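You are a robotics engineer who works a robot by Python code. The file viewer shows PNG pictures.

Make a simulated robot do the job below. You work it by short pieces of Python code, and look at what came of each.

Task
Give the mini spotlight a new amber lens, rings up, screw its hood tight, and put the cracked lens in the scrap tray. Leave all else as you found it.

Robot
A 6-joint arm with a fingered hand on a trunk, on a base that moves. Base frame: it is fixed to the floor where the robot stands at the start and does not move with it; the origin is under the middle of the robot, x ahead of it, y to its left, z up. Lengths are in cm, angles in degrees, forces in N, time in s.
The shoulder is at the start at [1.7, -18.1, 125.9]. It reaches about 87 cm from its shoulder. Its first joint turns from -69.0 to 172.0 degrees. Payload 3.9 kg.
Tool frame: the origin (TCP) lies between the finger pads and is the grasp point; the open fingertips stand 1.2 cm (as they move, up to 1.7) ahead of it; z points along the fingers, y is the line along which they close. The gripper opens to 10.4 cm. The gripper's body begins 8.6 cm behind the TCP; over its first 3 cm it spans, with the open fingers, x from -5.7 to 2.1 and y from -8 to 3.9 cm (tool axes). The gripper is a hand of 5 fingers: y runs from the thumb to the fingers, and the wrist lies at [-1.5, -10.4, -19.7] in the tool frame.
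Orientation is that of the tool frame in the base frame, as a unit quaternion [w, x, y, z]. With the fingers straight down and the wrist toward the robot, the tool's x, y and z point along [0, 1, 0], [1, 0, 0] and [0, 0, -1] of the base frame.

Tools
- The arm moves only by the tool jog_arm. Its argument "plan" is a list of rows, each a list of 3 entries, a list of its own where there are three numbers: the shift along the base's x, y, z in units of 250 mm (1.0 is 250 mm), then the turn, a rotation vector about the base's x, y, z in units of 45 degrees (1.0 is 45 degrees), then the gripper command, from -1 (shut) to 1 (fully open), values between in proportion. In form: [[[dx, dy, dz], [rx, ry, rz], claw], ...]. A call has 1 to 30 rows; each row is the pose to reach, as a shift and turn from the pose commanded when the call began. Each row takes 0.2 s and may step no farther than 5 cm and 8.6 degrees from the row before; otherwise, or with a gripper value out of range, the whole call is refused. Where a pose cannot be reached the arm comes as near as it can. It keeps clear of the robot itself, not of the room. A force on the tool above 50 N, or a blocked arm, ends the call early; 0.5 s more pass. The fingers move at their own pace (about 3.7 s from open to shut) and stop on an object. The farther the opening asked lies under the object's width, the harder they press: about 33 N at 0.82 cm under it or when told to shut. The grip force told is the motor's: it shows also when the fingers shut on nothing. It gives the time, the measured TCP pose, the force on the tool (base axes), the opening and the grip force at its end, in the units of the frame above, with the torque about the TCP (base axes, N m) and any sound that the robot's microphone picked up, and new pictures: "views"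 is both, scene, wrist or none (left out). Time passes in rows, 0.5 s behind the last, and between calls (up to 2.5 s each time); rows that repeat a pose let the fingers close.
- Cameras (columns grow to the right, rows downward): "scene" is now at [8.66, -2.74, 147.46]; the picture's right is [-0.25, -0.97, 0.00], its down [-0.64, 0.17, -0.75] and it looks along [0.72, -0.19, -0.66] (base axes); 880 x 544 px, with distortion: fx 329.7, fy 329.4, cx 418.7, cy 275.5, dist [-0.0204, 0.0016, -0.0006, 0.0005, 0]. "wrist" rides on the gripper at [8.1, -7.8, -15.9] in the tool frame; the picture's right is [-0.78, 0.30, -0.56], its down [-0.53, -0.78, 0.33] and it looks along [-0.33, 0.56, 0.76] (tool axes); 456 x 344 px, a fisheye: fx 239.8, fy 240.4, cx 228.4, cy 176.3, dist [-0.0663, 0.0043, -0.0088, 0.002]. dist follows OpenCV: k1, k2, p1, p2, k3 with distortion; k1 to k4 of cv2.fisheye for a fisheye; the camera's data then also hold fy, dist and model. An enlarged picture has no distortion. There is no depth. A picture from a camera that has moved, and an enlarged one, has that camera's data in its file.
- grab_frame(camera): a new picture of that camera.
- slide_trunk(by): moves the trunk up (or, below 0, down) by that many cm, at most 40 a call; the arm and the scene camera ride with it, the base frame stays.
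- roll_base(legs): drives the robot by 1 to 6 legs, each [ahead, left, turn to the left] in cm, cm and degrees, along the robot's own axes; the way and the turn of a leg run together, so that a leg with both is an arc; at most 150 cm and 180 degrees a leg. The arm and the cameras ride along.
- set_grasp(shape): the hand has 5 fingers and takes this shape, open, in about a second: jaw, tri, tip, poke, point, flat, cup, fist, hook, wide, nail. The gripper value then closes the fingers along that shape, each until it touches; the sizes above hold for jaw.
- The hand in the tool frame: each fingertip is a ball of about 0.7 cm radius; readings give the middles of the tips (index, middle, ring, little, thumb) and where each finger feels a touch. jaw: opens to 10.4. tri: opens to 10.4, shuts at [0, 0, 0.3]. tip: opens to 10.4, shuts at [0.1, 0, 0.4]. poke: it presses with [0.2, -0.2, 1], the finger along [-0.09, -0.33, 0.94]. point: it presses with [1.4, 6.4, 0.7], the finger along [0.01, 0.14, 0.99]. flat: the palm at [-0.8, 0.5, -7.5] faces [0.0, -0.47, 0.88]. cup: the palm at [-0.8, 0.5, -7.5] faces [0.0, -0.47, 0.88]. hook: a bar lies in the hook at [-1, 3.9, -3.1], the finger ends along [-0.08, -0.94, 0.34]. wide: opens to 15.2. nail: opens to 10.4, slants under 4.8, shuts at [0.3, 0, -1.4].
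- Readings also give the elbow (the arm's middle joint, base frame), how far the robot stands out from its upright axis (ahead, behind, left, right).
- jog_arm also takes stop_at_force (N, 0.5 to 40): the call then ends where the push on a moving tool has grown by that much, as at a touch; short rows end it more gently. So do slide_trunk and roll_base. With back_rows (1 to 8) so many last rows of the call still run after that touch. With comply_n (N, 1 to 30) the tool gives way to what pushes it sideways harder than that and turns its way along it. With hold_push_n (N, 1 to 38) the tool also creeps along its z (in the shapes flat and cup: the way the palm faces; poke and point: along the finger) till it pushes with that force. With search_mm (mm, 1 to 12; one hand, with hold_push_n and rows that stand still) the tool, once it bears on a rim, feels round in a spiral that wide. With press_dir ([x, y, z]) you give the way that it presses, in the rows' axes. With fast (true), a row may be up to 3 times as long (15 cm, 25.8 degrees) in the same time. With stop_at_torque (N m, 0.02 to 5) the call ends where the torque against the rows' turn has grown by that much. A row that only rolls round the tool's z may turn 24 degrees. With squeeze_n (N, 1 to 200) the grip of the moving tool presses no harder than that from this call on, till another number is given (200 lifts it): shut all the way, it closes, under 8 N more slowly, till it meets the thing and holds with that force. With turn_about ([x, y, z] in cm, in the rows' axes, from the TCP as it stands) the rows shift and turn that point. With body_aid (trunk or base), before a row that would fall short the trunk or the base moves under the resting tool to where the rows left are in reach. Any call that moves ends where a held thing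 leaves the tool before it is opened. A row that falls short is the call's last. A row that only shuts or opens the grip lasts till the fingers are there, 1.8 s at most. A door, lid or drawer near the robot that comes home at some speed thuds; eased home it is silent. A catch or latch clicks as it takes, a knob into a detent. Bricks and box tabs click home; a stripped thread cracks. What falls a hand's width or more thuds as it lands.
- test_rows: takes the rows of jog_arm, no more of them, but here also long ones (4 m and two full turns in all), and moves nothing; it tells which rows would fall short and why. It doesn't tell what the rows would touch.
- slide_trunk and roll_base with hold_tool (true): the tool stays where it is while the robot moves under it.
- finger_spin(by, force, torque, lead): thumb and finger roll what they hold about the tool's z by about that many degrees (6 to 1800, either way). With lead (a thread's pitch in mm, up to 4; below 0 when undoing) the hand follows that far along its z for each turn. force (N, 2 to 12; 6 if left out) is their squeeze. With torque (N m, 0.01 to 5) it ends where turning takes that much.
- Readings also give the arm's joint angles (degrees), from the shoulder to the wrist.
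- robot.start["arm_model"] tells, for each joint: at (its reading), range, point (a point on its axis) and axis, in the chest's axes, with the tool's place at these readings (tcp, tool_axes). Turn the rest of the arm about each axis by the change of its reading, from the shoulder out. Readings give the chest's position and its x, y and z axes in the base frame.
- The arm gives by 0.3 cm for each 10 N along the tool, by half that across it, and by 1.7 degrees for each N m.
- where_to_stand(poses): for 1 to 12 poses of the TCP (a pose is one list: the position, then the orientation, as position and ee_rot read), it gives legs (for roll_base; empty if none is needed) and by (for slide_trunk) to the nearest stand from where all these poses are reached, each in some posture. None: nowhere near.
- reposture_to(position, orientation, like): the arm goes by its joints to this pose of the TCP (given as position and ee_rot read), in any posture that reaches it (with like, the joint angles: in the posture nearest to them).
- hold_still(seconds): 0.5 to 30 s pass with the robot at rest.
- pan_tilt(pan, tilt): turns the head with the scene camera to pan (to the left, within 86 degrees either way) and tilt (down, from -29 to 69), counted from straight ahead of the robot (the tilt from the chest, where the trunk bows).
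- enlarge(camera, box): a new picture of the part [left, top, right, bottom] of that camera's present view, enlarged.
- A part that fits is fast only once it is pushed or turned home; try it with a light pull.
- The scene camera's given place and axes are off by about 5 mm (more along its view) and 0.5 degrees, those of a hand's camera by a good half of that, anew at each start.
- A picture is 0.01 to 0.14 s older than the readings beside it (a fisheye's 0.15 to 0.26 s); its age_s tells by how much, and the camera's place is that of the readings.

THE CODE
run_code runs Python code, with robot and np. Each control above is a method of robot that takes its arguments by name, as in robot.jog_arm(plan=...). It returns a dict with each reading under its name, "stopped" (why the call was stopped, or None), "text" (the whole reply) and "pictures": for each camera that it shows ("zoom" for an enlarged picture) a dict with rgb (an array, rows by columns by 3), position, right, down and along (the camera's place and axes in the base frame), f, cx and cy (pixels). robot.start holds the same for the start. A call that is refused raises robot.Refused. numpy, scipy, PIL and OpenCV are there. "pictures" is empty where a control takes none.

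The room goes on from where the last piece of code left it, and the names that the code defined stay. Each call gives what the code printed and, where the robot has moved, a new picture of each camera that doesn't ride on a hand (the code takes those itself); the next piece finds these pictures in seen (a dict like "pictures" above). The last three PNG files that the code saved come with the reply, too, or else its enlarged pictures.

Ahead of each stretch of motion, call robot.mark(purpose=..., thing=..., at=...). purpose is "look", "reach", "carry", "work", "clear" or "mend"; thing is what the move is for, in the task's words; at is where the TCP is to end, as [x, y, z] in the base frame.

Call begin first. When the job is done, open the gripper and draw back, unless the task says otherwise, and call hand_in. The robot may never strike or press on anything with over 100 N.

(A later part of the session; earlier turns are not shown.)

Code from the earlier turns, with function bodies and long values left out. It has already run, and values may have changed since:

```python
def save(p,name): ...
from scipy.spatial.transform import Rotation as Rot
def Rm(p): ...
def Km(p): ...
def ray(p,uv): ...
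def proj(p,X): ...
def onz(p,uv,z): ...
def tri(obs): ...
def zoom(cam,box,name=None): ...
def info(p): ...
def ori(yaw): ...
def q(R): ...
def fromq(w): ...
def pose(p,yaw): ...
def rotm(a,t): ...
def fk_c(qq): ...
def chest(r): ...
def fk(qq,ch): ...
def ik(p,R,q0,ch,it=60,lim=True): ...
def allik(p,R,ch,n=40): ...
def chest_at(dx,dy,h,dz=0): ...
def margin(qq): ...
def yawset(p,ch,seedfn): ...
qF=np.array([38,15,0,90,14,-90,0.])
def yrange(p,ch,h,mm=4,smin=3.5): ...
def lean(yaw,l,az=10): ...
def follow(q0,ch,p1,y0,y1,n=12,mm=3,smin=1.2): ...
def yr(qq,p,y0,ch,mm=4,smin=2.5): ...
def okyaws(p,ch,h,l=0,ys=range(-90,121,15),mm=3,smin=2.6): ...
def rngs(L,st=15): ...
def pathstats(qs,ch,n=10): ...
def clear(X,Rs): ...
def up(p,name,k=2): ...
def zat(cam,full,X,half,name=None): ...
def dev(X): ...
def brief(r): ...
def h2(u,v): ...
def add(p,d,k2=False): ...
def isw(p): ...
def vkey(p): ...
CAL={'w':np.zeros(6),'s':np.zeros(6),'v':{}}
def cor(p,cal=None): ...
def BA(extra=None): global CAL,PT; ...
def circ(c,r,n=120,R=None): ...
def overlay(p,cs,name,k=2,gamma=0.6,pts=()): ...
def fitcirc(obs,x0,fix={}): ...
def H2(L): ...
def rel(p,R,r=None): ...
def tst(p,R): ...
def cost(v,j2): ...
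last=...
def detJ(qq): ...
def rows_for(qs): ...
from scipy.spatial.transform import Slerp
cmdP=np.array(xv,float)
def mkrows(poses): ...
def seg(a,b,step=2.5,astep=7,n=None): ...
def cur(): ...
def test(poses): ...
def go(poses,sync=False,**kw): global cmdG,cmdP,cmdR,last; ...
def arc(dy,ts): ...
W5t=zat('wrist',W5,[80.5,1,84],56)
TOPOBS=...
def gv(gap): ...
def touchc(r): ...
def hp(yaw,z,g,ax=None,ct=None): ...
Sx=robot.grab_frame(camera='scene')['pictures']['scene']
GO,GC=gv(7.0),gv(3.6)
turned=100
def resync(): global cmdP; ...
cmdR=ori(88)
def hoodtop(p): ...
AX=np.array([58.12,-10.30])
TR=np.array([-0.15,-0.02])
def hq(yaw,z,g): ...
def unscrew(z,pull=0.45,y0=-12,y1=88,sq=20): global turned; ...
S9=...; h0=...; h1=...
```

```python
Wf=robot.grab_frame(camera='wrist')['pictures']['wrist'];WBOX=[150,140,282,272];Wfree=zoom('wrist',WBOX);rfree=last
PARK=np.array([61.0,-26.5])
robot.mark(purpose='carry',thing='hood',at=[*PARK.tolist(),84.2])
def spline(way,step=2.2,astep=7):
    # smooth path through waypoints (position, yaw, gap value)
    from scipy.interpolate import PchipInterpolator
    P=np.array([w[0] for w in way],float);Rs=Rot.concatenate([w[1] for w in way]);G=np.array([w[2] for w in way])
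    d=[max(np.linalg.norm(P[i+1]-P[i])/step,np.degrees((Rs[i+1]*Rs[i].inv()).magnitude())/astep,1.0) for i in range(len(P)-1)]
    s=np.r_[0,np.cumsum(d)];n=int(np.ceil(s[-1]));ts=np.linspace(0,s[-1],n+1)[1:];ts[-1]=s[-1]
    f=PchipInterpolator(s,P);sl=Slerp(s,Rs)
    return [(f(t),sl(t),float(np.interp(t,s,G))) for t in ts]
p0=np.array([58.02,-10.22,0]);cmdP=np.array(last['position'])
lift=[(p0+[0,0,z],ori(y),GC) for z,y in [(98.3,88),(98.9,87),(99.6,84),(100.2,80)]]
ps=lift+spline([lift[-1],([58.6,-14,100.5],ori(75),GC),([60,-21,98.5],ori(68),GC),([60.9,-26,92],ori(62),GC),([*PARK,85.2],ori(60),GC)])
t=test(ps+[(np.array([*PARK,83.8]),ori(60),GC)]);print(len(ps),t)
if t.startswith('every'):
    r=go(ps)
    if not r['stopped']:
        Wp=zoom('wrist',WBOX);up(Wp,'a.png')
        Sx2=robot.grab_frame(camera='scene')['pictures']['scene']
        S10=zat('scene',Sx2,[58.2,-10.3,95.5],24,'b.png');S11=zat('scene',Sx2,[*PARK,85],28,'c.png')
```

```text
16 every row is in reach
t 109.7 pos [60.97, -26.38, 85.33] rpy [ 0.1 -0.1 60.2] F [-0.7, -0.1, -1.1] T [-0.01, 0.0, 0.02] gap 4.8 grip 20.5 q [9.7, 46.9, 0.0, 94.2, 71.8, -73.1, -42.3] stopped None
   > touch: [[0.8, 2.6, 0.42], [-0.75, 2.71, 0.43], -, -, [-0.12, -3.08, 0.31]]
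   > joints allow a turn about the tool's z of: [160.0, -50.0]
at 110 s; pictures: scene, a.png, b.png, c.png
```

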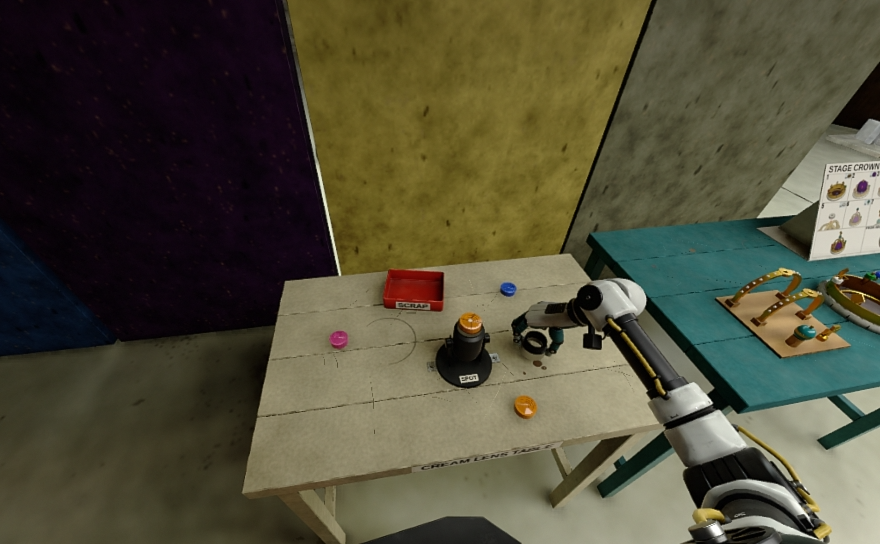

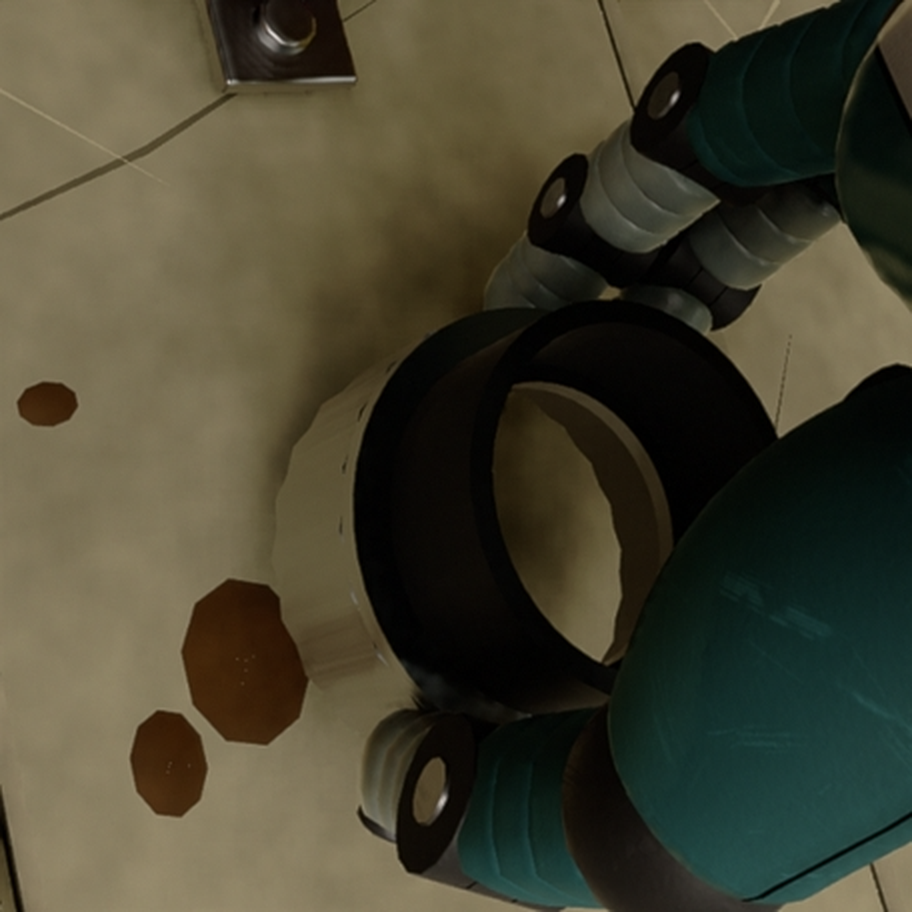

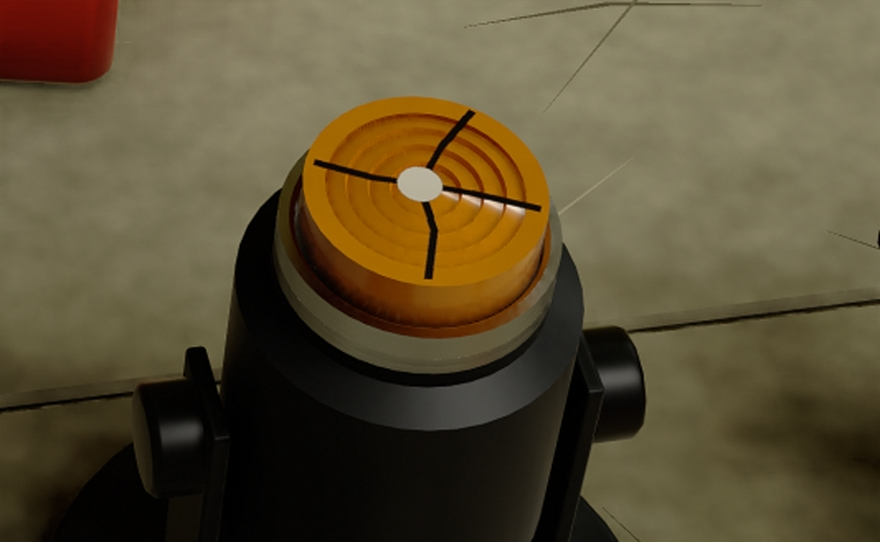

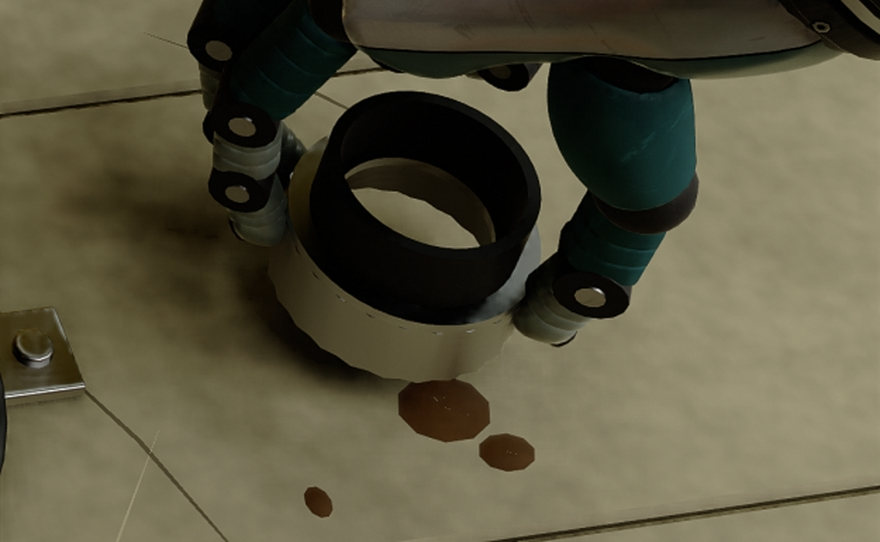

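```python
add(Wp,dict(st3=(47,403.5),st1=(245,661.5),st2=(168.5,763),boltR=(291,22)),True)
add(S10,dict(dot=(420,184.5)))
add(S11,dict(st2=(507,452.5),st3=(318.5,502),boltR=(34,345)))
ps=[(np.array([*PARK,z]),ori(60),GC) for z in (84.8,84.5,84.3,84.1,83.9,83.7,83.5)]
r=go(ps,stop_at_force=3);rpark=r;print(touchc(r))
BA()
lt=fitcirc([(S10,[(303,183),(551,200),(415,96),(432,286),(340,251),(520,256)])],[58.2,-10.3,97,2.2],{3:2.2,0:PT['dot'][0]});print('lens top',lt)
lt=fitcirc([(S10,[(303,183),(551,200),(415,96),(432,286)])],[58.2,-10.3,97,2.2],{2:PT['dot'][2]});print('lens top',lt)
nk=fitcirc([(S10,[(276,210),(562,230),(425,338),(330,304),(520,303)])],[58.2,-10.3,96,2.5],{0:lt[0][0]});print('neck top',nk)
ni=fitcirc([(S10,[(292,212),(425,327),(340,298),(510,296)])],[58.2,-10.3,96,2.3],{0:lt[0][0],1:nk[0][1],2:nk[0][2]});print('neck in',ni)
print(fitcirc(TOPOBS,[58.6,-10.4,99,2.4]))
overlay(S10,[(c[0][:3],c[0][3]) for c in (lt,nk,ni)],'a.png',2)
```

```text
t 111.6 pos [60.82, -26.47, 83.91] rpy [ 0.1 -0.1 60.2] F [0.6, -0.2, 0.1] T [-0.03, -0.02, 0.01] gap 4.8 grip 20.4 q [9.5, 45.3, 0.0, 92.7, 70.7, -72.5, -44.0] stopped stopped in row 7: the force on the tool changed by as much as was asked; the commanded pose now lies on the row's line, as far along as the tool got
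   > touch: [[0.77, 2.61, 0.39], [-0.84, 2.73, 0.36], -, -, [-0.2, -3.03, 0.31]]
   > joints allow a turn about the tool's z of: [170.0, -60.0]
   > stopped in row 7: the force on the tool changed by as much as was asked; the commanded pose now lies on the row's line, as far along as the tool got
(array([-0.24, -0.12,  0.35]), np.float64(2.91), array([ 60.97, -26.69,  83.56]))
chi2 128.18398941678808 182
w [-0.1  -0.05 -0.57  0.2  -0.12 -0.03] [0.08 0.06 0.1  0.08 0.09 0.1 ]
s [-0.25 -0.14 -0.95 -0.41  0.38 -0.34] [0.14 0.16 0.15 0.12 0.11 0.11]
(np.float64(8.66), np.float64(-2.74), np.float64(147.46)) [-0.01 -0.    0.02 -0.   -0.01 -0.02]
(np.float64(15.18), np.float64(-0.27), np.float64(147.51)) [-0.    0.   -0.    0.01  0.01  0.  ]
(np.float64(15.28), np.float64(-0.33), np.float64(147.46)) [ 0.01  0.   -0.01 -0.02  0.02  0.01]
(np.float64(15.41), np.float64(-0.35), np.float64(147.49)) [-0.    0.01 -0.   -0.01 -0.    0.01]
(np.float64(26.85), np.float64(-19.22), np.float64(132.37)) [-0.01 -0.    0.   -0.05  0.01 -0.09]
(np.float64(37.17), np.float64(-11.37), np.float64(132.38)) [ 0.01  0.07 -0.01  0.16  0.04 -0.03]
(np.float64(43.69), np.float64(-11.66), np.float64(116.58)) [-0.03  0.03  0.03  0.04  0.07  0.04]
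(np.float64(46.43), np.float64(-7.78), np.float64(118.44)) [-0.04 -0.01 -0.01 -0.04  0.08 -0.03]
(np.float64(49.68), np.float64(-17.57), np.float64(113.04)) [ 0.03 -0.05 -0.04  0.03 -0.09 -0.07]
(np.float64(49.89), np.float64(-8.02), np.float64(119.31)) [ 0.01 -0.05  0.03 -0.11 -0.02 -0.07]
(np.float64(50.16), np.float64(-29.2), np.float64(101.47)) [ 0.02  0.02  0.03  0.01 -0.03  0.04]
(np.float64(52.52), np.float64(-0.55), np.float64(112.82)) [-0.01  0.   -0.01 -0.01  0.02 -0.  ]
(np.float64(52.92), np.float64(-0.54), np.float64(117.42)) [ 0.03 -0.01 -0.03  0.06 -0.09  0.25]
boltL [56.86 -2.95 82.63] [0.05 0.05 0.14]
boltR [ 59.55 -17.76  82.62] [0.05 0.05 0.14]
st1 [ 58.34 -27.57  82.13] [0.06 0.05 0.15]
st2 [ 57.18 -28.77  82.13] [0.06 0.05 0.15]
st3 [ 55.72 -23.98  82.12] [0.05 0.05 0.15]
amber [ 47.19 -22.12  83.74] [0.05 0.05 0.14]
s1 [54.1  -9.04 82.78] [0.05 0.05 0.14]
s2 [ 54.81 -12.99  82.79] [0.05 0.05 0.14]
s3 [ 53.22 -13.29  82.78] [0.05 0.05 0.14]
s4 [52.51 -9.33 82.78] [0.05 0.05 0.14]
c1 [74.16  6.43 85.07] [0.14 0.08 0.21]
c2 [73.58 -2.54 85.31] [0.13 0.06 0.19]
c4 [74.23  6.44 82.56] [0.14 0.08 0.21]
blue [ 82.32 -24.9   83.44] [0.68 0.15 0.61]
trayFL [85.72  9.12 85.98] [0.29 0.13 0.29]
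trayFR [85.01 -6.36 86.2 ] [0.21 0.07 0.23]
trayNL [74.6   9.72 85.87] [0.17 0.11 0.24]
dot [ 58.29 -10.16  97.  ] [0.04 0.04 0.12]
lens top (array([ 58.29, -10.27,  96.91,   2.2 ]), 0.032)
lens top (array([ 58.2 , -10.28,  97.  ,   2.21]), 0.002)
neck top (array([ 58.2 , -10.2 ,  96.08,   2.56]), 0.064)
neck in (array([ 58.2 , -10.2 ,  96.08,   2.3 ]), 0.065)
(array([ 58.28, -10.28,  99.11,   2.46]), 0.029)
at 112 s; pictures: scene, a.png
```

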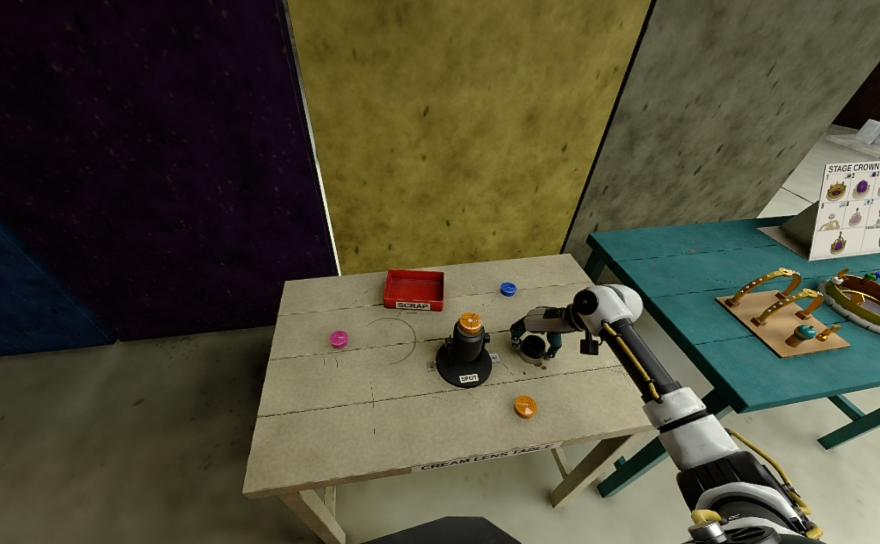

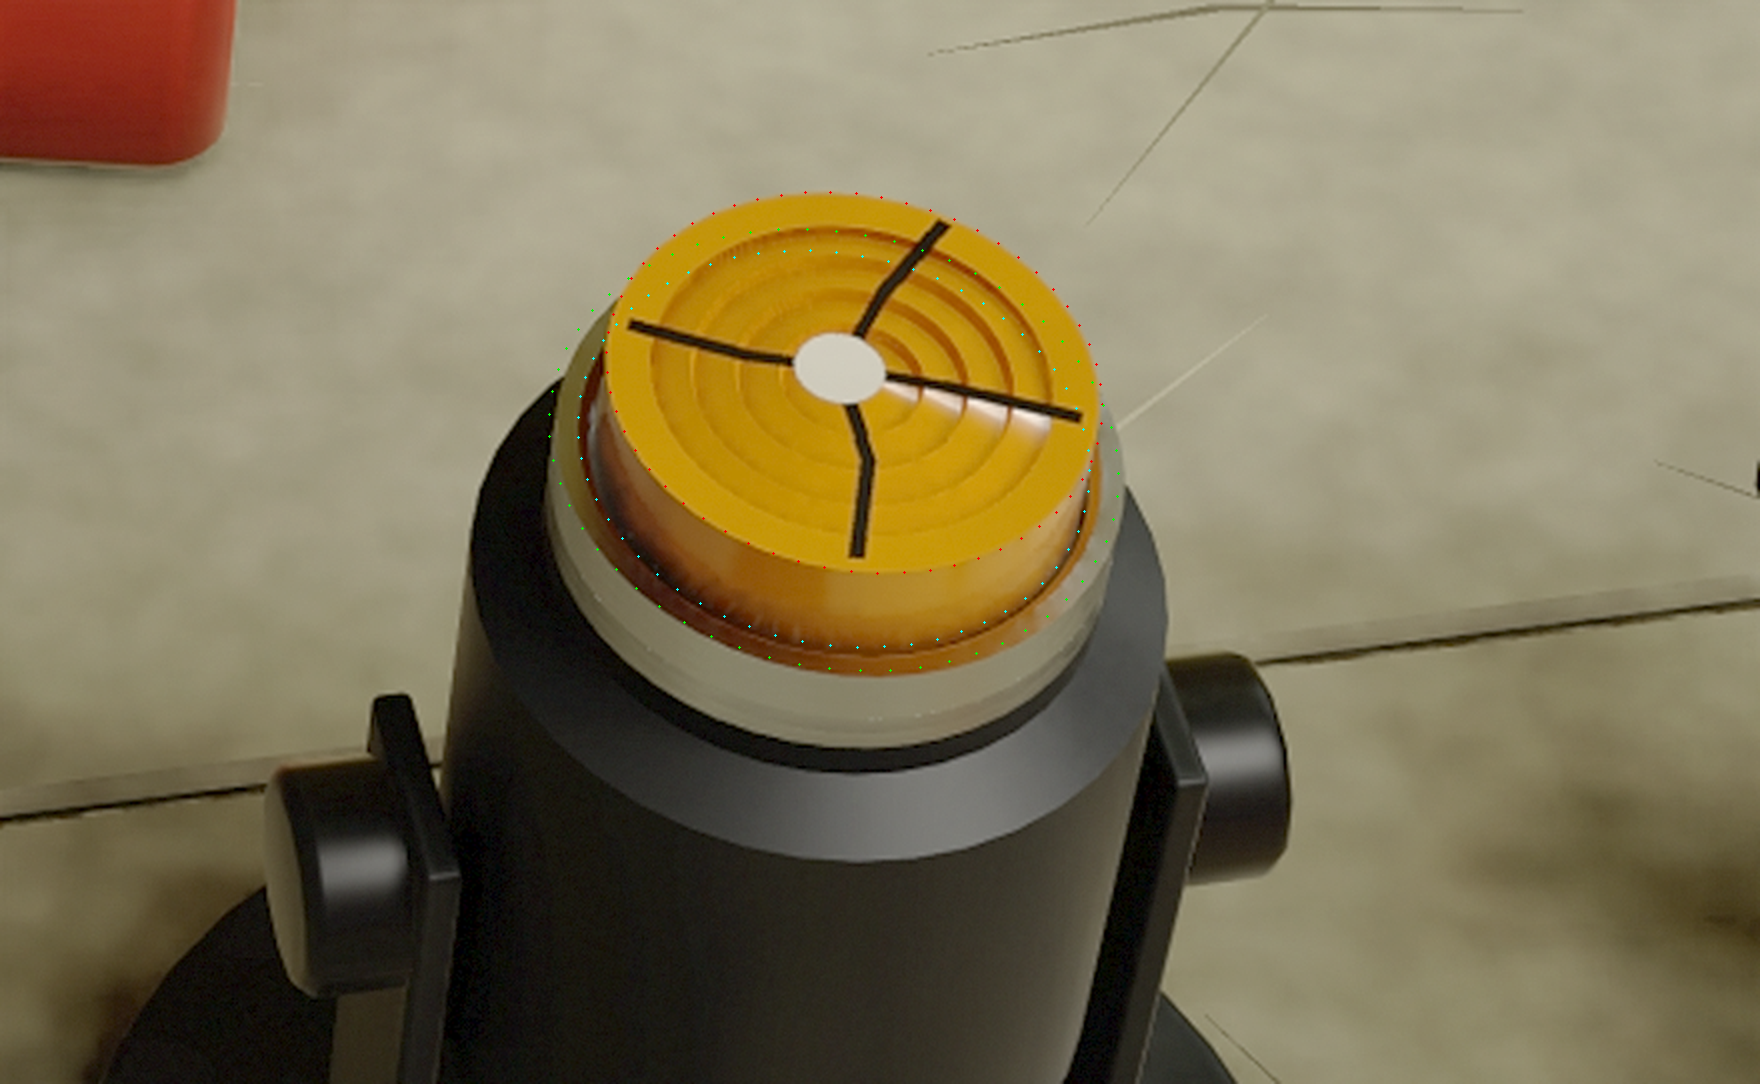

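```python
cmdR=ori(60);PARKP=np.array(rpark['position'])
robot.mark(purpose='clear',thing='hood',at=[float(PARKP[0]),float(PARKP[1]),89.0])
AXL=np.array([58.2,-10.28])
ps=[(PARKP,ori(60),GO),(PARKP+[0,0,1.2],ori(60),GO),(PARKP+[0,0,3.0],ori(60),GO),(PARKP+[0,0,5.0],ori(60),GO)]
ps2=spline([ps[-1],([60.7,-25.5,93],ori(60),GO),([60,-21,98.3],ori(60),gv(6.5)),([58.7,-14,100],ori(60),gv(6.0)),hp(60,98.8,gv(5.6),ax=AXL)])
t=test(ps+ps2);print(t)
if t.startswith('every'):
    go(ps[:2])
    robot.mark(purpose='reach',thing='cracked lens',at=[*AXL.tolist(),97.0])
    go(ps[2:]+ps2);print(last['fingertips'])
    Wq=zoom('wrist',WBOX);up(Wq,'a.png')
    S12=zat('scene',Sx2,[58.2,-10.3,96.5],26,'b.png');S13=zat('scene',Sx2,[*PARK,84],22,'c.png')
```

```text
every row is in reach
t 113.2 pos [60.89, -26.55, 85.11] rpy [ 0.1 -0.1 60.2] F [-0.1, 0.9, -0.6] T [0.01, -0.04, -0.04] gap 7.39 grip 0.0 q [9.6, 46.6, 0.0, 94.0, 71.6, -73.0, -42.6] stopped None
   > joints allow a turn about the tool's z of: [160.0, -50.0]
t 116.3 pos [58.34, -9.96, 99.06] rpy [ 0.1 -0.1 60.2] F [0.9, 0.3, -0.1] T [-0.01, -0.02, -0.02] gap 5.77 grip 0.2 q [24.4, 23.7, 0.0, 118.2, 50.3, -103.6, -18.7] stopped None
   > joints allow a turn about the tool's z of: [70.0, -30.0]
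[[0.84, 3.6, 0.39], [-0.75, 3.56, 0.41], [-2.45, -0.63, -5.6], [-3.7, -0.87, -6.19], [0.0, -3.58, 0.33]]
at 116 s; pictures: scene, a.png, b.png, c.png
```

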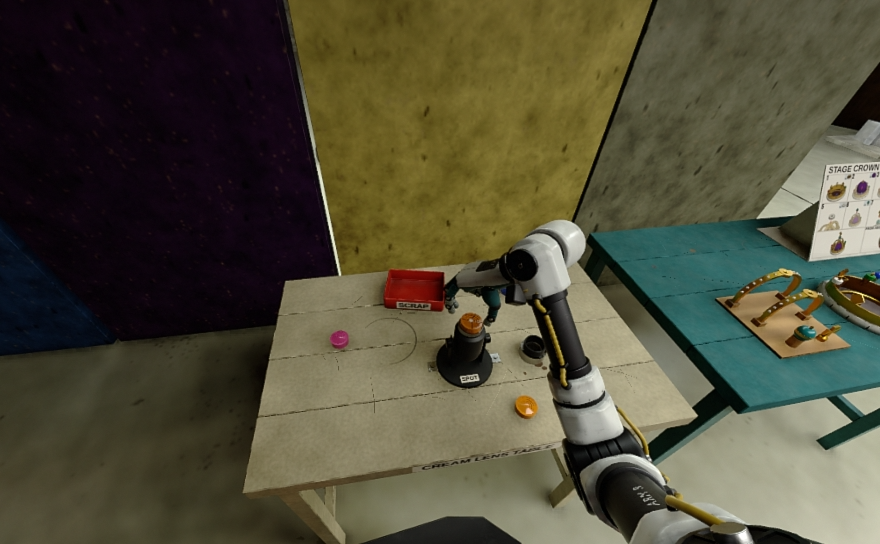

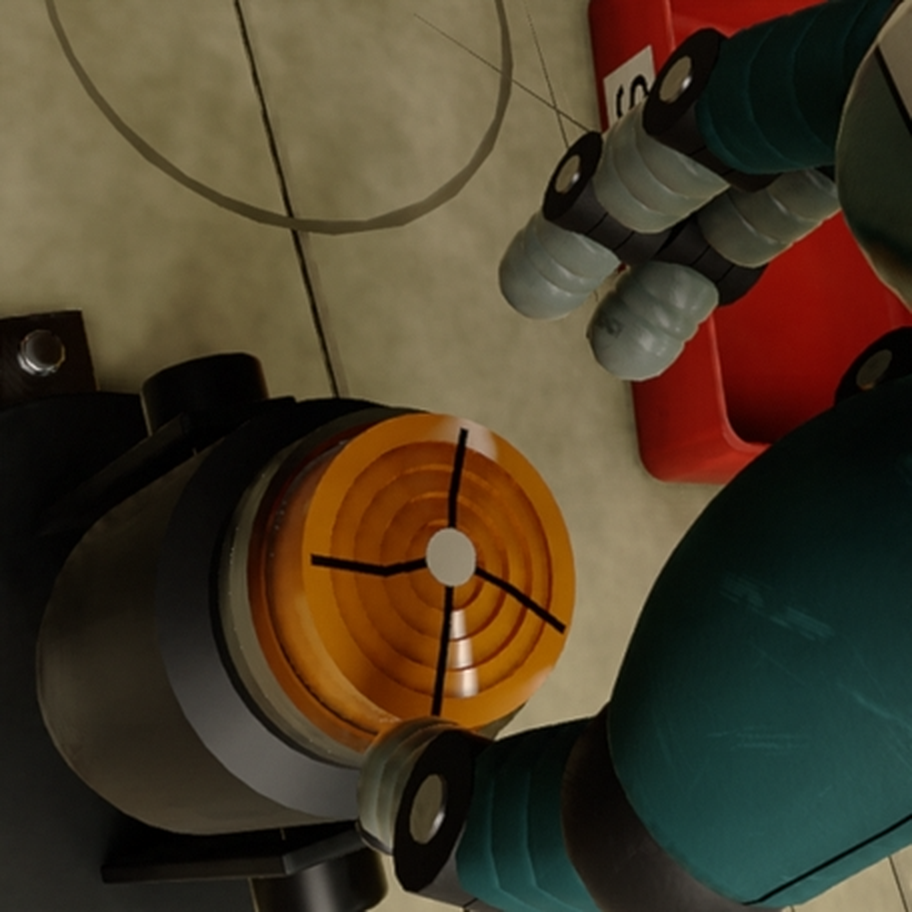

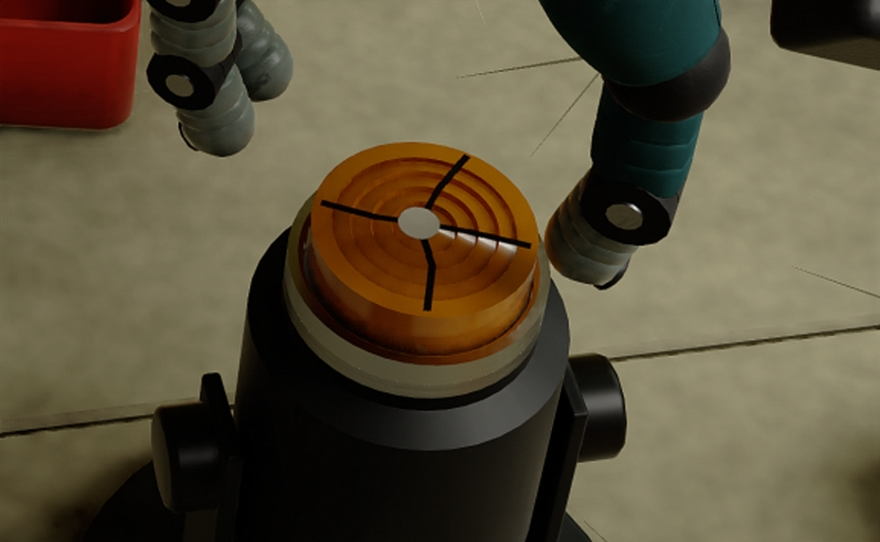

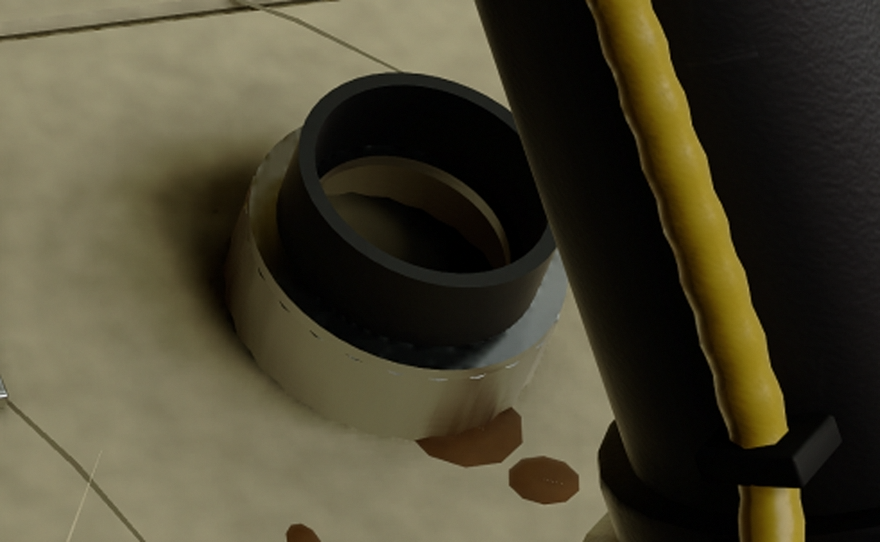

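```python
add(Wq,dict(dot=(451,557),boltL=(43,351)),True)
BA()
LQ=H2([(302,560),(576,580),(433,413),(450,730),(333,670),(540,684),(345,447),(535,474)])
print(fitcirc([(Wq,LQ[:3]+LQ[5:6])],[58.2,-10.3,97,2.2],{3:2.2}))
lt=fitcirc([(Wq,LQ[:3]+LQ[5:6]),(S10,[(303,183),(551,200),(415,96),(432,286)])],[58.2,-10.3,97,2.2]);print(lt)
nk=fitcirc([(Wq,H2([(247,575),(300,716),(290,465)])),(S10,[(425,338),(330,304),(520,303),(289,210)])],[58.2,-10.3,96,2.5],{0:lt[0][0],1:lt[0][1]});print('neck top',nk)
def tipsw(r=None):
    r=r or last
    return np.array(r['position'])+fromq(r['ee_rot']).apply(np.array(r['fingertips'])[[0,1,4]])
overlay(Wq,[(c[0][:3],c[0][3]) for c in (lt,nk)],'a.png',2,pts=tipsw())
overlay(S12,[(c[0][:3],c[0][3]) for c in (lt,nk)],'b.png',1,pts=tipsw())
print(CAL['v'][vkey(Wq)])
```

```text
chi2 133.2202979048671 186
w [-0.13 -0.04 -0.57  0.22 -0.13 -0.  ] [0.08 0.06 0.1  0.08 0.09 0.1 ]
s [-0.26 -0.11 -0.97 -0.4   0.38 -0.32] [0.13 0.16 0.14 0.12 0.11 0.11]
(np.float64(8.66), np.float64(-2.74), np.float64(147.46)) [-0.01 -0.    0.02  0.   -0.   -0.03]
(np.float64(15.18), np.float64(-0.27), np.float64(147.51)) [-0.    0.   -0.    0.01  0.    0.  ]
(np.float64(15.28), np.float64(-0.33), np.float64(147.46)) [ 0.01  0.   -0.01 -0.02  0.02  0.01]
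(np.float64(15.41), np.float64(-0.35), np.float64(147.49)) [-0.    0.01 -0.   -0.01 -0.    0.01]
(np.float64(26.85), np.float64(-19.22), np.float64(132.37)) [-0.01 -0.   -0.   -0.05  0.02 -0.09]
(np.float64(37.17), np.float64(-11.37), np.float64(132.38)) [ 0.01  0.07 -0.01  0.16  0.03 -0.04]
(np.float64(43.69), np.float64(-11.66), np.float64(116.58)) [-0.03  0.02  0.03  0.04  0.07  0.04]
(np.float64(46.43), np.float64(-7.78), np.float64(118.44)) [-0.04 -0.01 -0.01 -0.04  0.07 -0.04]
(np.float64(47.67), np.float64(-12.75), np.float64(114.92)) [-0.03 -0.04  0.01 -0.    0.07  0.01]
(np.float64(49.68), np.float64(-17.57), np.float64(113.04)) [ 0.04 -0.02 -0.04  0.04 -0.12 -0.06]
(np.float64(49.89), np.float64(-8.02), np.float64(119.31)) [ 0.01 -0.05  0.02 -0.12 -0.02 -0.08]
(np.float64(50.16), np.float64(-29.2), np.float64(101.47)) [ 0.03  0.03  0.03  0.02 -0.04  0.05]
(np.float64(52.52), np.float64(-0.55), np.float64(112.82)) [-0.01  0.   -0.01 -0.01  0.02 -0.  ]
(np.float64(52.92), np.float64(-0.54), np.float64(117.42)) [ 0.04 -0.01 -0.03  0.06 -0.09  0.25]
boltL [56.87 -2.92 82.59] [0.05 0.05 0.14]
boltR [ 59.55 -17.74  82.58] [0.05 0.04 0.14]
st1 [ 58.34 -27.55  82.08] [0.06 0.05 0.15]
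st2 [ 57.18 -28.76  82.08] [0.06 0.05 0.15]
st3 [ 55.72 -23.96  82.07] [0.05 0.05 0.15]
amber [ 47.19 -22.1   83.7 ] [0.05 0.05 0.14]
s1 [54.1  -9.01 82.74] [0.04 0.04 0.14]
s2 [ 54.81 -12.97  82.75] [0.04 0.04 0.14]
s3 [ 53.23 -13.27  82.74] [0.04 0.04 0.14]
s4 [52.51 -9.3  82.74] [0.04 0.04 0.14]
c1 [74.18  6.46 85.04] [0.14 0.08 0.21]
c2 [73.59 -2.52 85.28] [0.13 0.06 0.19]
c4 [74.25  6.47 82.54] [0.14 0.08 0.21]
blue [ 82.33 -24.89  83.41] [0.68 0.15 0.61]
trayFL [85.75  9.15 85.95] [0.29 0.12 0.29]
trayFR [85.04 -6.34 86.17] [0.21 0.07 0.23]
trayNL [74.61  9.75 85.85] [0.17 0.1  0.24]
dot [ 58.29 -10.14  96.98] [0.04 0.04 0.12]
(array([ 58.18, -10.24,  96.98,   2.2 ]), 0.012)
(array([ 58.15, -10.25,  97.03,   2.2 ]), 0.012)
neck top (array([ 58.15, -10.25,  95.77,   2.39]), 0.07)
[-0.03 -0.04  0.01 -0.    0.07  0.01]
at 116 s; pictures: a.png, b.png
```

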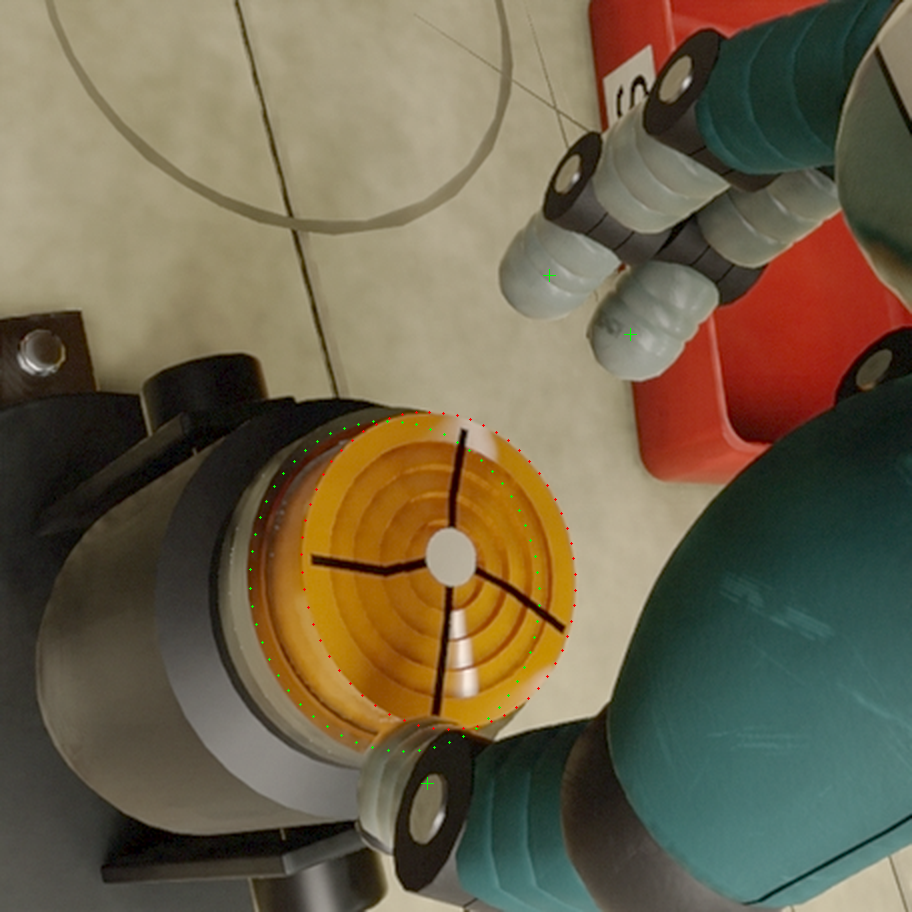

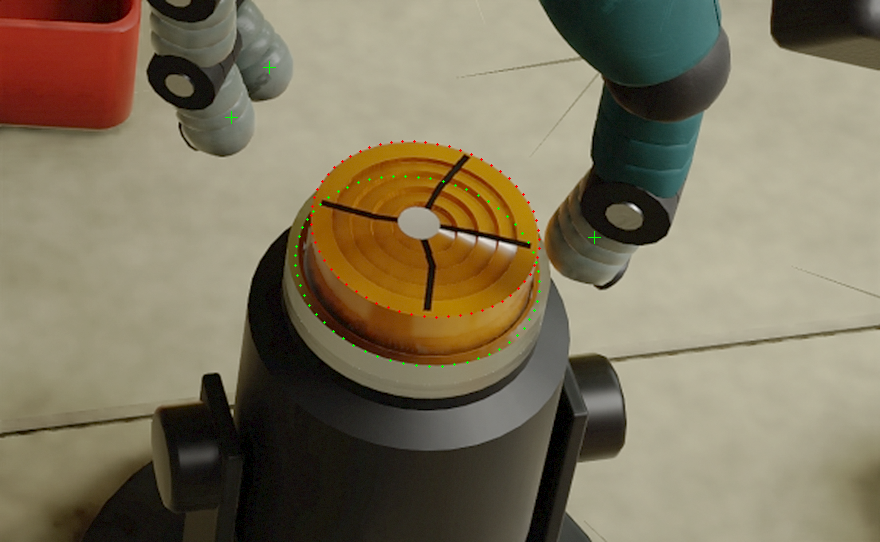

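```python
AXL=np.array([58.17,-10.25]);CTL=np.array([-0.03,-0.1,0])
cmdP=np.array(last['position'])-[0.02,0.03,0.03]
GL=gv(2.2)
ps=[hp(60,z,gv(5.6),AXL,CTL) for z in (98.0,97.4,97.0)]+[hp(60,97.0,GL,AXL,CTL)]
r=go(ps,squeeze_n=9);print(r['fingertips'],touchc(r));rold=r
Wold=zoom('wrist',WBOX);up(Wold,'a.png')
S14=zat('scene',Sx2,[58.2,-10.3,96.5],26,'b.png')
```

```text
t 118.4 pos [58.12, -10.32, 96.97] rpy [ 0.  -0.1 60.2] F [0.9, 0.0, 2.6] T [-0.04, -0.05, 0.02] gap 3.95 grip 9.5 q [21.5, 24.1, 0.0, 117.7, 49.8, -100.6, -20.4] stopped None
   > touch: [[0.74, 2.08, 0.38], [-0.62, 2.31, 0.79], -, -, [-0.01, -2.18, 0.41]]
   > joints allow a turn about the tool's z of: [70.0, -40.0]
[[0.92, 2.59, 0.4], [-0.94, 2.73, 0.41], [-2.4, -0.75, -5.92], [-3.61, -0.78, -6.59], [0.01, -2.7, 0.29]] (array([-0.3 ,  0.07,  0.53]), np.float64(2.27), array([ 58.41, -10.41,  96.44]))
at 118 s; pictures: scene, a.png, b.png
```

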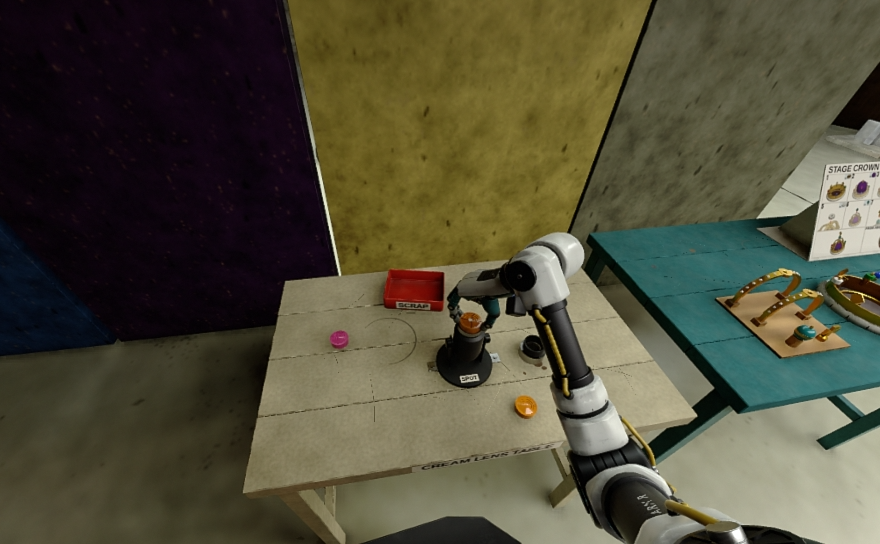

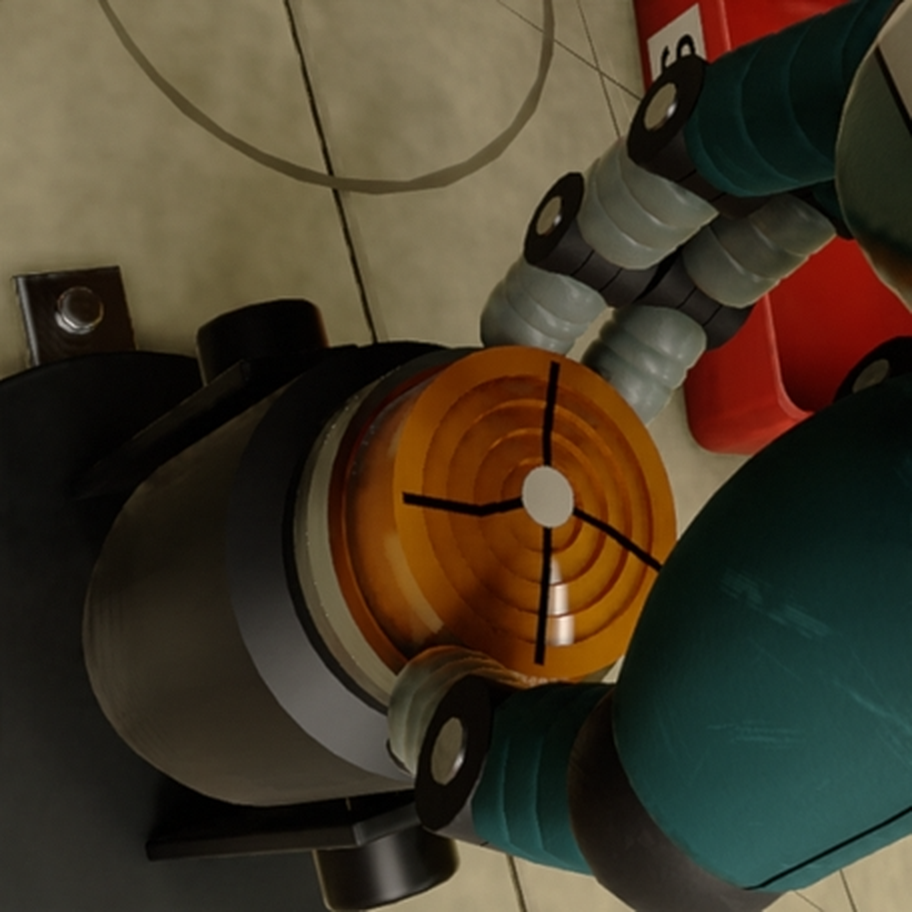

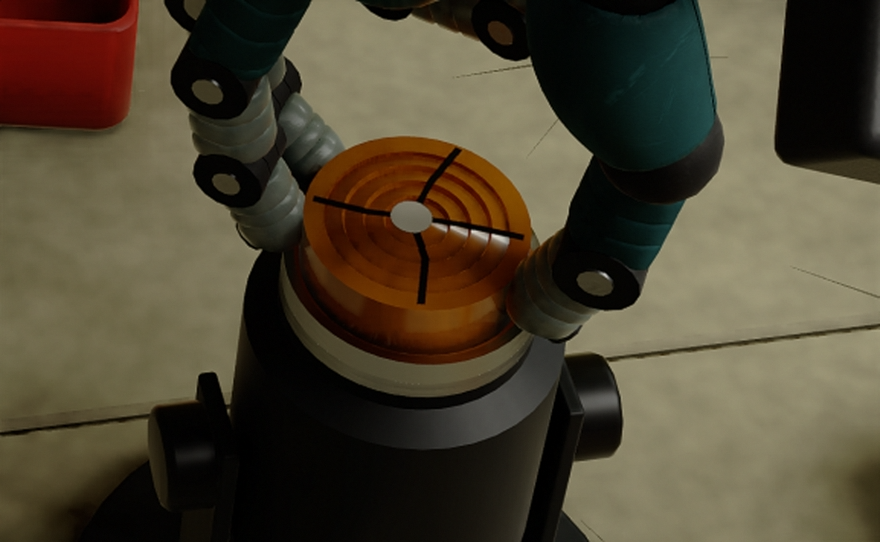

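```python
ch=chest(last);qnow=np.array(last['joint angles'])
for yaw,l,p in [(25,0,[79.8,0.8,84]),(25,4,[79.8,0.8,84]),(25,8,[79.8,0.8,84]),(10,0,[79.8,1.5,84]),(10,4,[79.8,1.5,84]),(10,4,[79.8,3.5,84])]:
    qq,e,s=ik(p,lean(yaw,l),qF,ch);x,R,P,A=fk(qq,ch)
    fa=np.array([P[3]+A[3]*t for t in np.linspace(-8,22,31)])
    rim=circ([*AXL,95.9],2.6)
    d=np.linalg.norm(fa[:,None]-rim[None],axis=2).min()
    print(yaw,l,qq.round(0),round(e,2),round(s,1),'elbow',P[2].round(1),'fa end',fa[-2].round(1),'j6',P[4].round(1),'j7',P[5].round(1),'d',round(d,1),round(np.linalg.norm(P[4]-rim,axis=1).min(),1))
print([onz(cor(W5t),h2(*uv),86.0).round(1) for uv in [(385,285),(862,558),(187,536),(775,810)]])
```

```text
25 0 [ 58.  -2.   0.  28.   5. -48. -10.] 0.0 2.9 elbow [ 40.7  -8.  110.4] fa end [ 69.6   1.  104.4] j6 [ 71.   -5.  103.7] j7 [74.  -3.6 99.3] d 10.9 13.7
25 4 [ 52.  -2.   0.  37.   5. -48. -10.] 0.0 5.0 elbow [ 39.   -8.4 107.5] fa end [ 68.2   0.8 103.6] j6 [ 69.6  -5.2 103. ] j7 [72.9 -3.8 98.8] d 9.5 12.2
25 8 [ 48.  -2.   0.  44.   4. -46. -10.] 0.0 6.5 elbow [ 37.6  -8.7 105.5] fa end [ 66.9   0.5 102.8] j6 [ 68.3  -5.4 102.2] j7 [71.9 -3.9 98.3] d 8.5 10.7
10 0 [ 57.  -5.   0.  27. -11. -46.  14.] 0.0 3.4 elbow [ 39.7  -6.4 109.7] fa end [ 67.9   4.  102.8] j6 [ 69.8  -1.8 103.7] j7 [73.  -1.2 99.3] d 11.4 14.1
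10 4 [ 52.  -5.   0.  36. -12. -46.  14.] 0.0 5.2 elbow [ 38.1  -6.7 107.1] fa end [ 66.6   3.8 101.9] j6 [ 68.4  -2.  102.9] j7 [72.  -1.4 98.8] d 10.4 12.7
10 4 [ 54.  -7.   0.  31. -15. -43.  17.] 0.0 4.3 elbow [ 38.5  -5.6 108.3] fa end [ 66.4   5.7 101.7] j6 [ 68.4  -0.  102.9] j7 [72.   0.6 98.8] d 11.8 13.8
[array([85.7,  9.1, 86. ]), array([85.2, -6.4, 86. ]), array([74.5,  9.7, 86. ]), array([73.9, -6. , 86. ])]
at 118 s; pictures: none, as the robot has not moved
```

```python
TRAY=np.array([79.9,1.5]);RT=lean(15,2)
robot.mark(purpose='carry',thing='cracked lens',at=[*TRAY.tolist(),84.0])
lift=[(cmdP+[0,0,dz],cmdR,GL) for dz in (0.4,1.0,1.7)]
ps=lift+spline([lift[-1],([61,-8.8,99.2],ori(55),GL),([67,-5.6,98.5],ori(42),GL),([75,-1.2,95],lean(25,2),GL),([79.4,1.2,89.8],lean(17,2),GL),([*TRAY,85.0],RT,GL)])
t=test(ps+[(np.array([*TRAY,83.4]),RT,GL)]);print(len(ps),t)
if t.startswith('every'):
    r=go(ps)
    if not r['stopped'] and r['finger_gap']>3:
        r=go([(np.array([*TRAY,z]),RT,GL) for z in (84.6,84.3,84.1,83.9,83.7,83.5,83.3)],stop_at_force=2.5)
    up(robot.grab_frame(camera='wrist')['pictures']['wrist'],'a.png')
    zat('scene',Sx2,[*TRAY,85],40,'b.png')
```

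```text
18 every row is in reach
t 122.7 pos [79.76, 1.39, 84.89] rpy [-0.2 -1.9 15.2] F [-0.1, 0.2, -0.3] T [-0.01, 0.01, 0.01] gap 3.82 grip 9.0 q [52.9, -4.2, 0.0, 37.1, -6.4, -49.9, 5.5] stopped None
   > touch: [[0.81, 1.97, 0.36], [-0.65, 2.03, 0.36], -, -, [-0.06, -2.24, 0.35]]
   > joints allow a turn about the tool's z of: [30.0, -20.0]
t 124.3 pos [79.84, 1.54, 83.82] rpy [-0.2 -1.8 15.2] F [-0.7, 0.7, 1.4] T [-0.01, 0.02, -0.01] gap 3.82 grip 9.2 q [53.9, -4.2, 0.0, 33.3, -6.7, -47.2, 6.0] stopped stopped in row 5: the force on the tool changed by as much as was asked; the commanded pose now lies on the row's line, as far along as the tool got
   > touch: [[0.78, 1.94, 0.41], [-0.7, 2.15, 0.41], -, -, [0.06, -2.17, 0.23]]
   > joints allow a turn about the tool's z of: [30.0, -20.0]
   > stopped in row 5: the force on the tool changed by as much as was asked; the commanded pose now lies on the row's line, as far along as the tool got
at 124 s; pictures: scene, a.png, b.png
```

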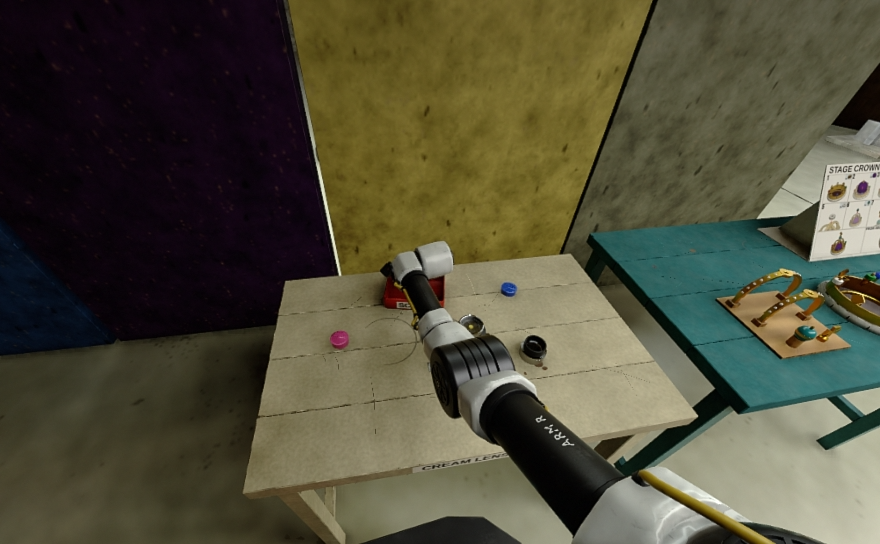

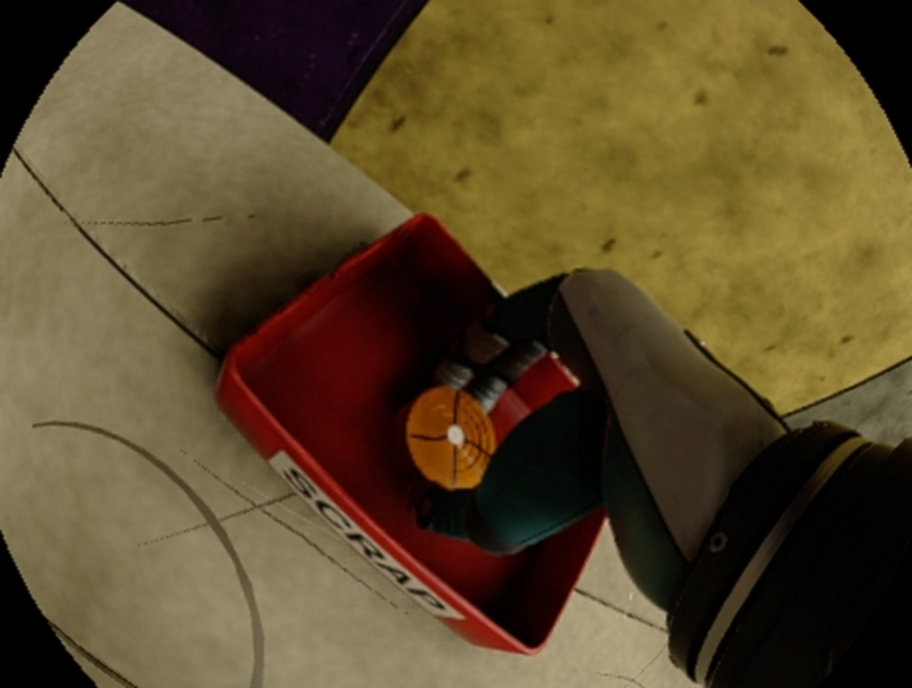

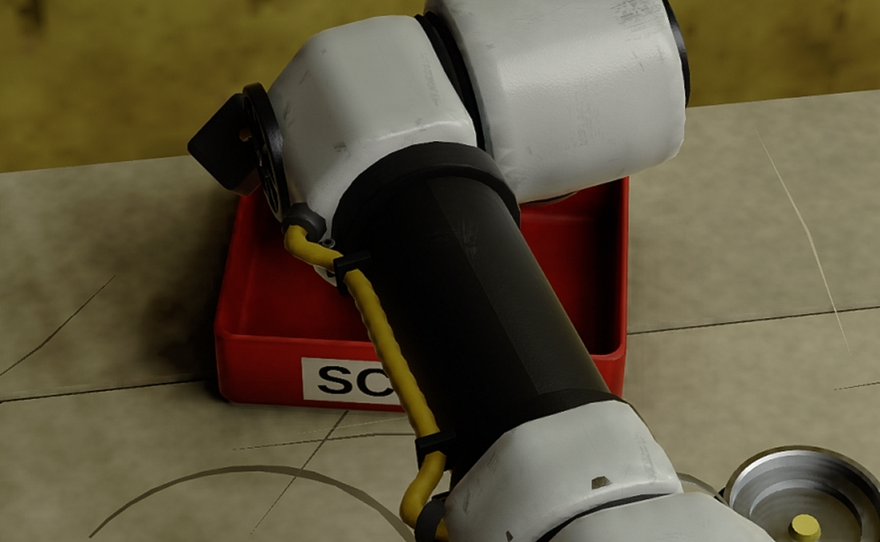

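```python
cmdR=RT
def sim(ps,q0=None):
    qq=np.array(last['joint angles']) if q0 is None else q0;out=[]
    for p,R,g in ps:
        q2,e,s=ik(p,R,qq,ch,it=25);out.append(np.r_[q2,e,s,np.abs(q2-qq).max(),fk(q2,ch)[2][2]]);qq=q2
    return np.array(out)
AMB=np.array([47.2,-22.1])
for ya in [-15,0,15,30,60]:
    p0=cmdP.copy();g=gv(5.0)
    ps=spline([(p0+[0,0,4.5],RT,g),([78,0.3,93],ori(12),g),([71,-5.5,98.5],ori(8+ya*.2),g),([62,-14,100],ori(ya*.5),g),([54,-19.5,97],ori(ya*.8),g),([48.5,-21.8,91],ori(ya),g),([*AMB,85.6],ori(ya),g)])
    o=sim(ps)
    ps2=spline([([*AMB,84],ori(ya),g),([47.5,-21.8,88],ori(ya),g),([50,-18.5,95],ori(ya+(60-ya)*.15),g),([54,-13.8,99],ori(ya+(60-ya)*.5),g),([*AXL,98.6],ori(60),g)])
    o2=sim(ps2,o[-1,:7])
    for a in (o,o2):print(ya,'maxerr %.2f smin %.1f j2max %.0f j4max %.0f j6min %.0f dq %.0f elbow z %.0f'%(a[:,7].max(),a[:,8].min(),a[:,1].max(),a[:,3].max(),a[:,5].min(),a[:,9].max(),a[:,12].min()),a[-1,:7].round(0))
```

```text
-15 maxerr 0.00 smin 4.0 j2max 21 j4max 136 j6min -107 dq 16 elbow z 95 [-17.  17.   0. 131.  -7. -82.  40.]
-15 maxerr 0.01 smin 3.7 j2max 25 j4max 139 j6min -105 dq 6 elbow z 94 [  23.   25.    0.  118.   51. -102.  -19.]
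0 maxerr 0.00 smin 2.7 j2max 40 j4max 139 j6min -106 dq 16 elbow z 96 [-23.  30.   0. 132.   6. -73.  37.]
0 maxerr 0.01 smin 2.8 j2max 38 j4max 140 j6min -102 dq 7 elbow z 98 [  23.   25.    0.  118.   51. -102.  -19.]
15 maxerr 0.60 smin 0.0 j2max 70 j4max 138 j6min -104 dq 16 elbow z 97 [-29.  46.   0. 132.  18. -60.  35.]
15 maxerr 0.90 smin 0.0 j2max 147 j4max 139 j6min -61 dq 81 elbow z 105 [-42. 147.   0. 120. 100.  12.  11.]
30 maxerr 5.45 smin 0.5 j2max 88 j4max 138 j6min -103 dq 29 elbow z 98 [-53.  88.   0. 125.  -0. -26.  77.]
30 maxerr 4.69 smin 0.0 j2max 147 j4max 139 j6min -55 dq 90 elbow z 114 [-42. 147.   0. 120. 100.  12.  11.]
60 maxerr 3.82 smin 0.0 j2max 90 j4max 130 j6min -101 dq 24 elbow z 99 [-39.  85.   0. 125.  65. -24.  -6.]
60 maxerr 3.70 smin 0.5 j2max 147 j4max 132 j6min -39 dq 67 elbow z 117 [-42. 147.   0. 120. 100.  12.  11.]
at 124 s; pictures: none, as the robot has not moved
```

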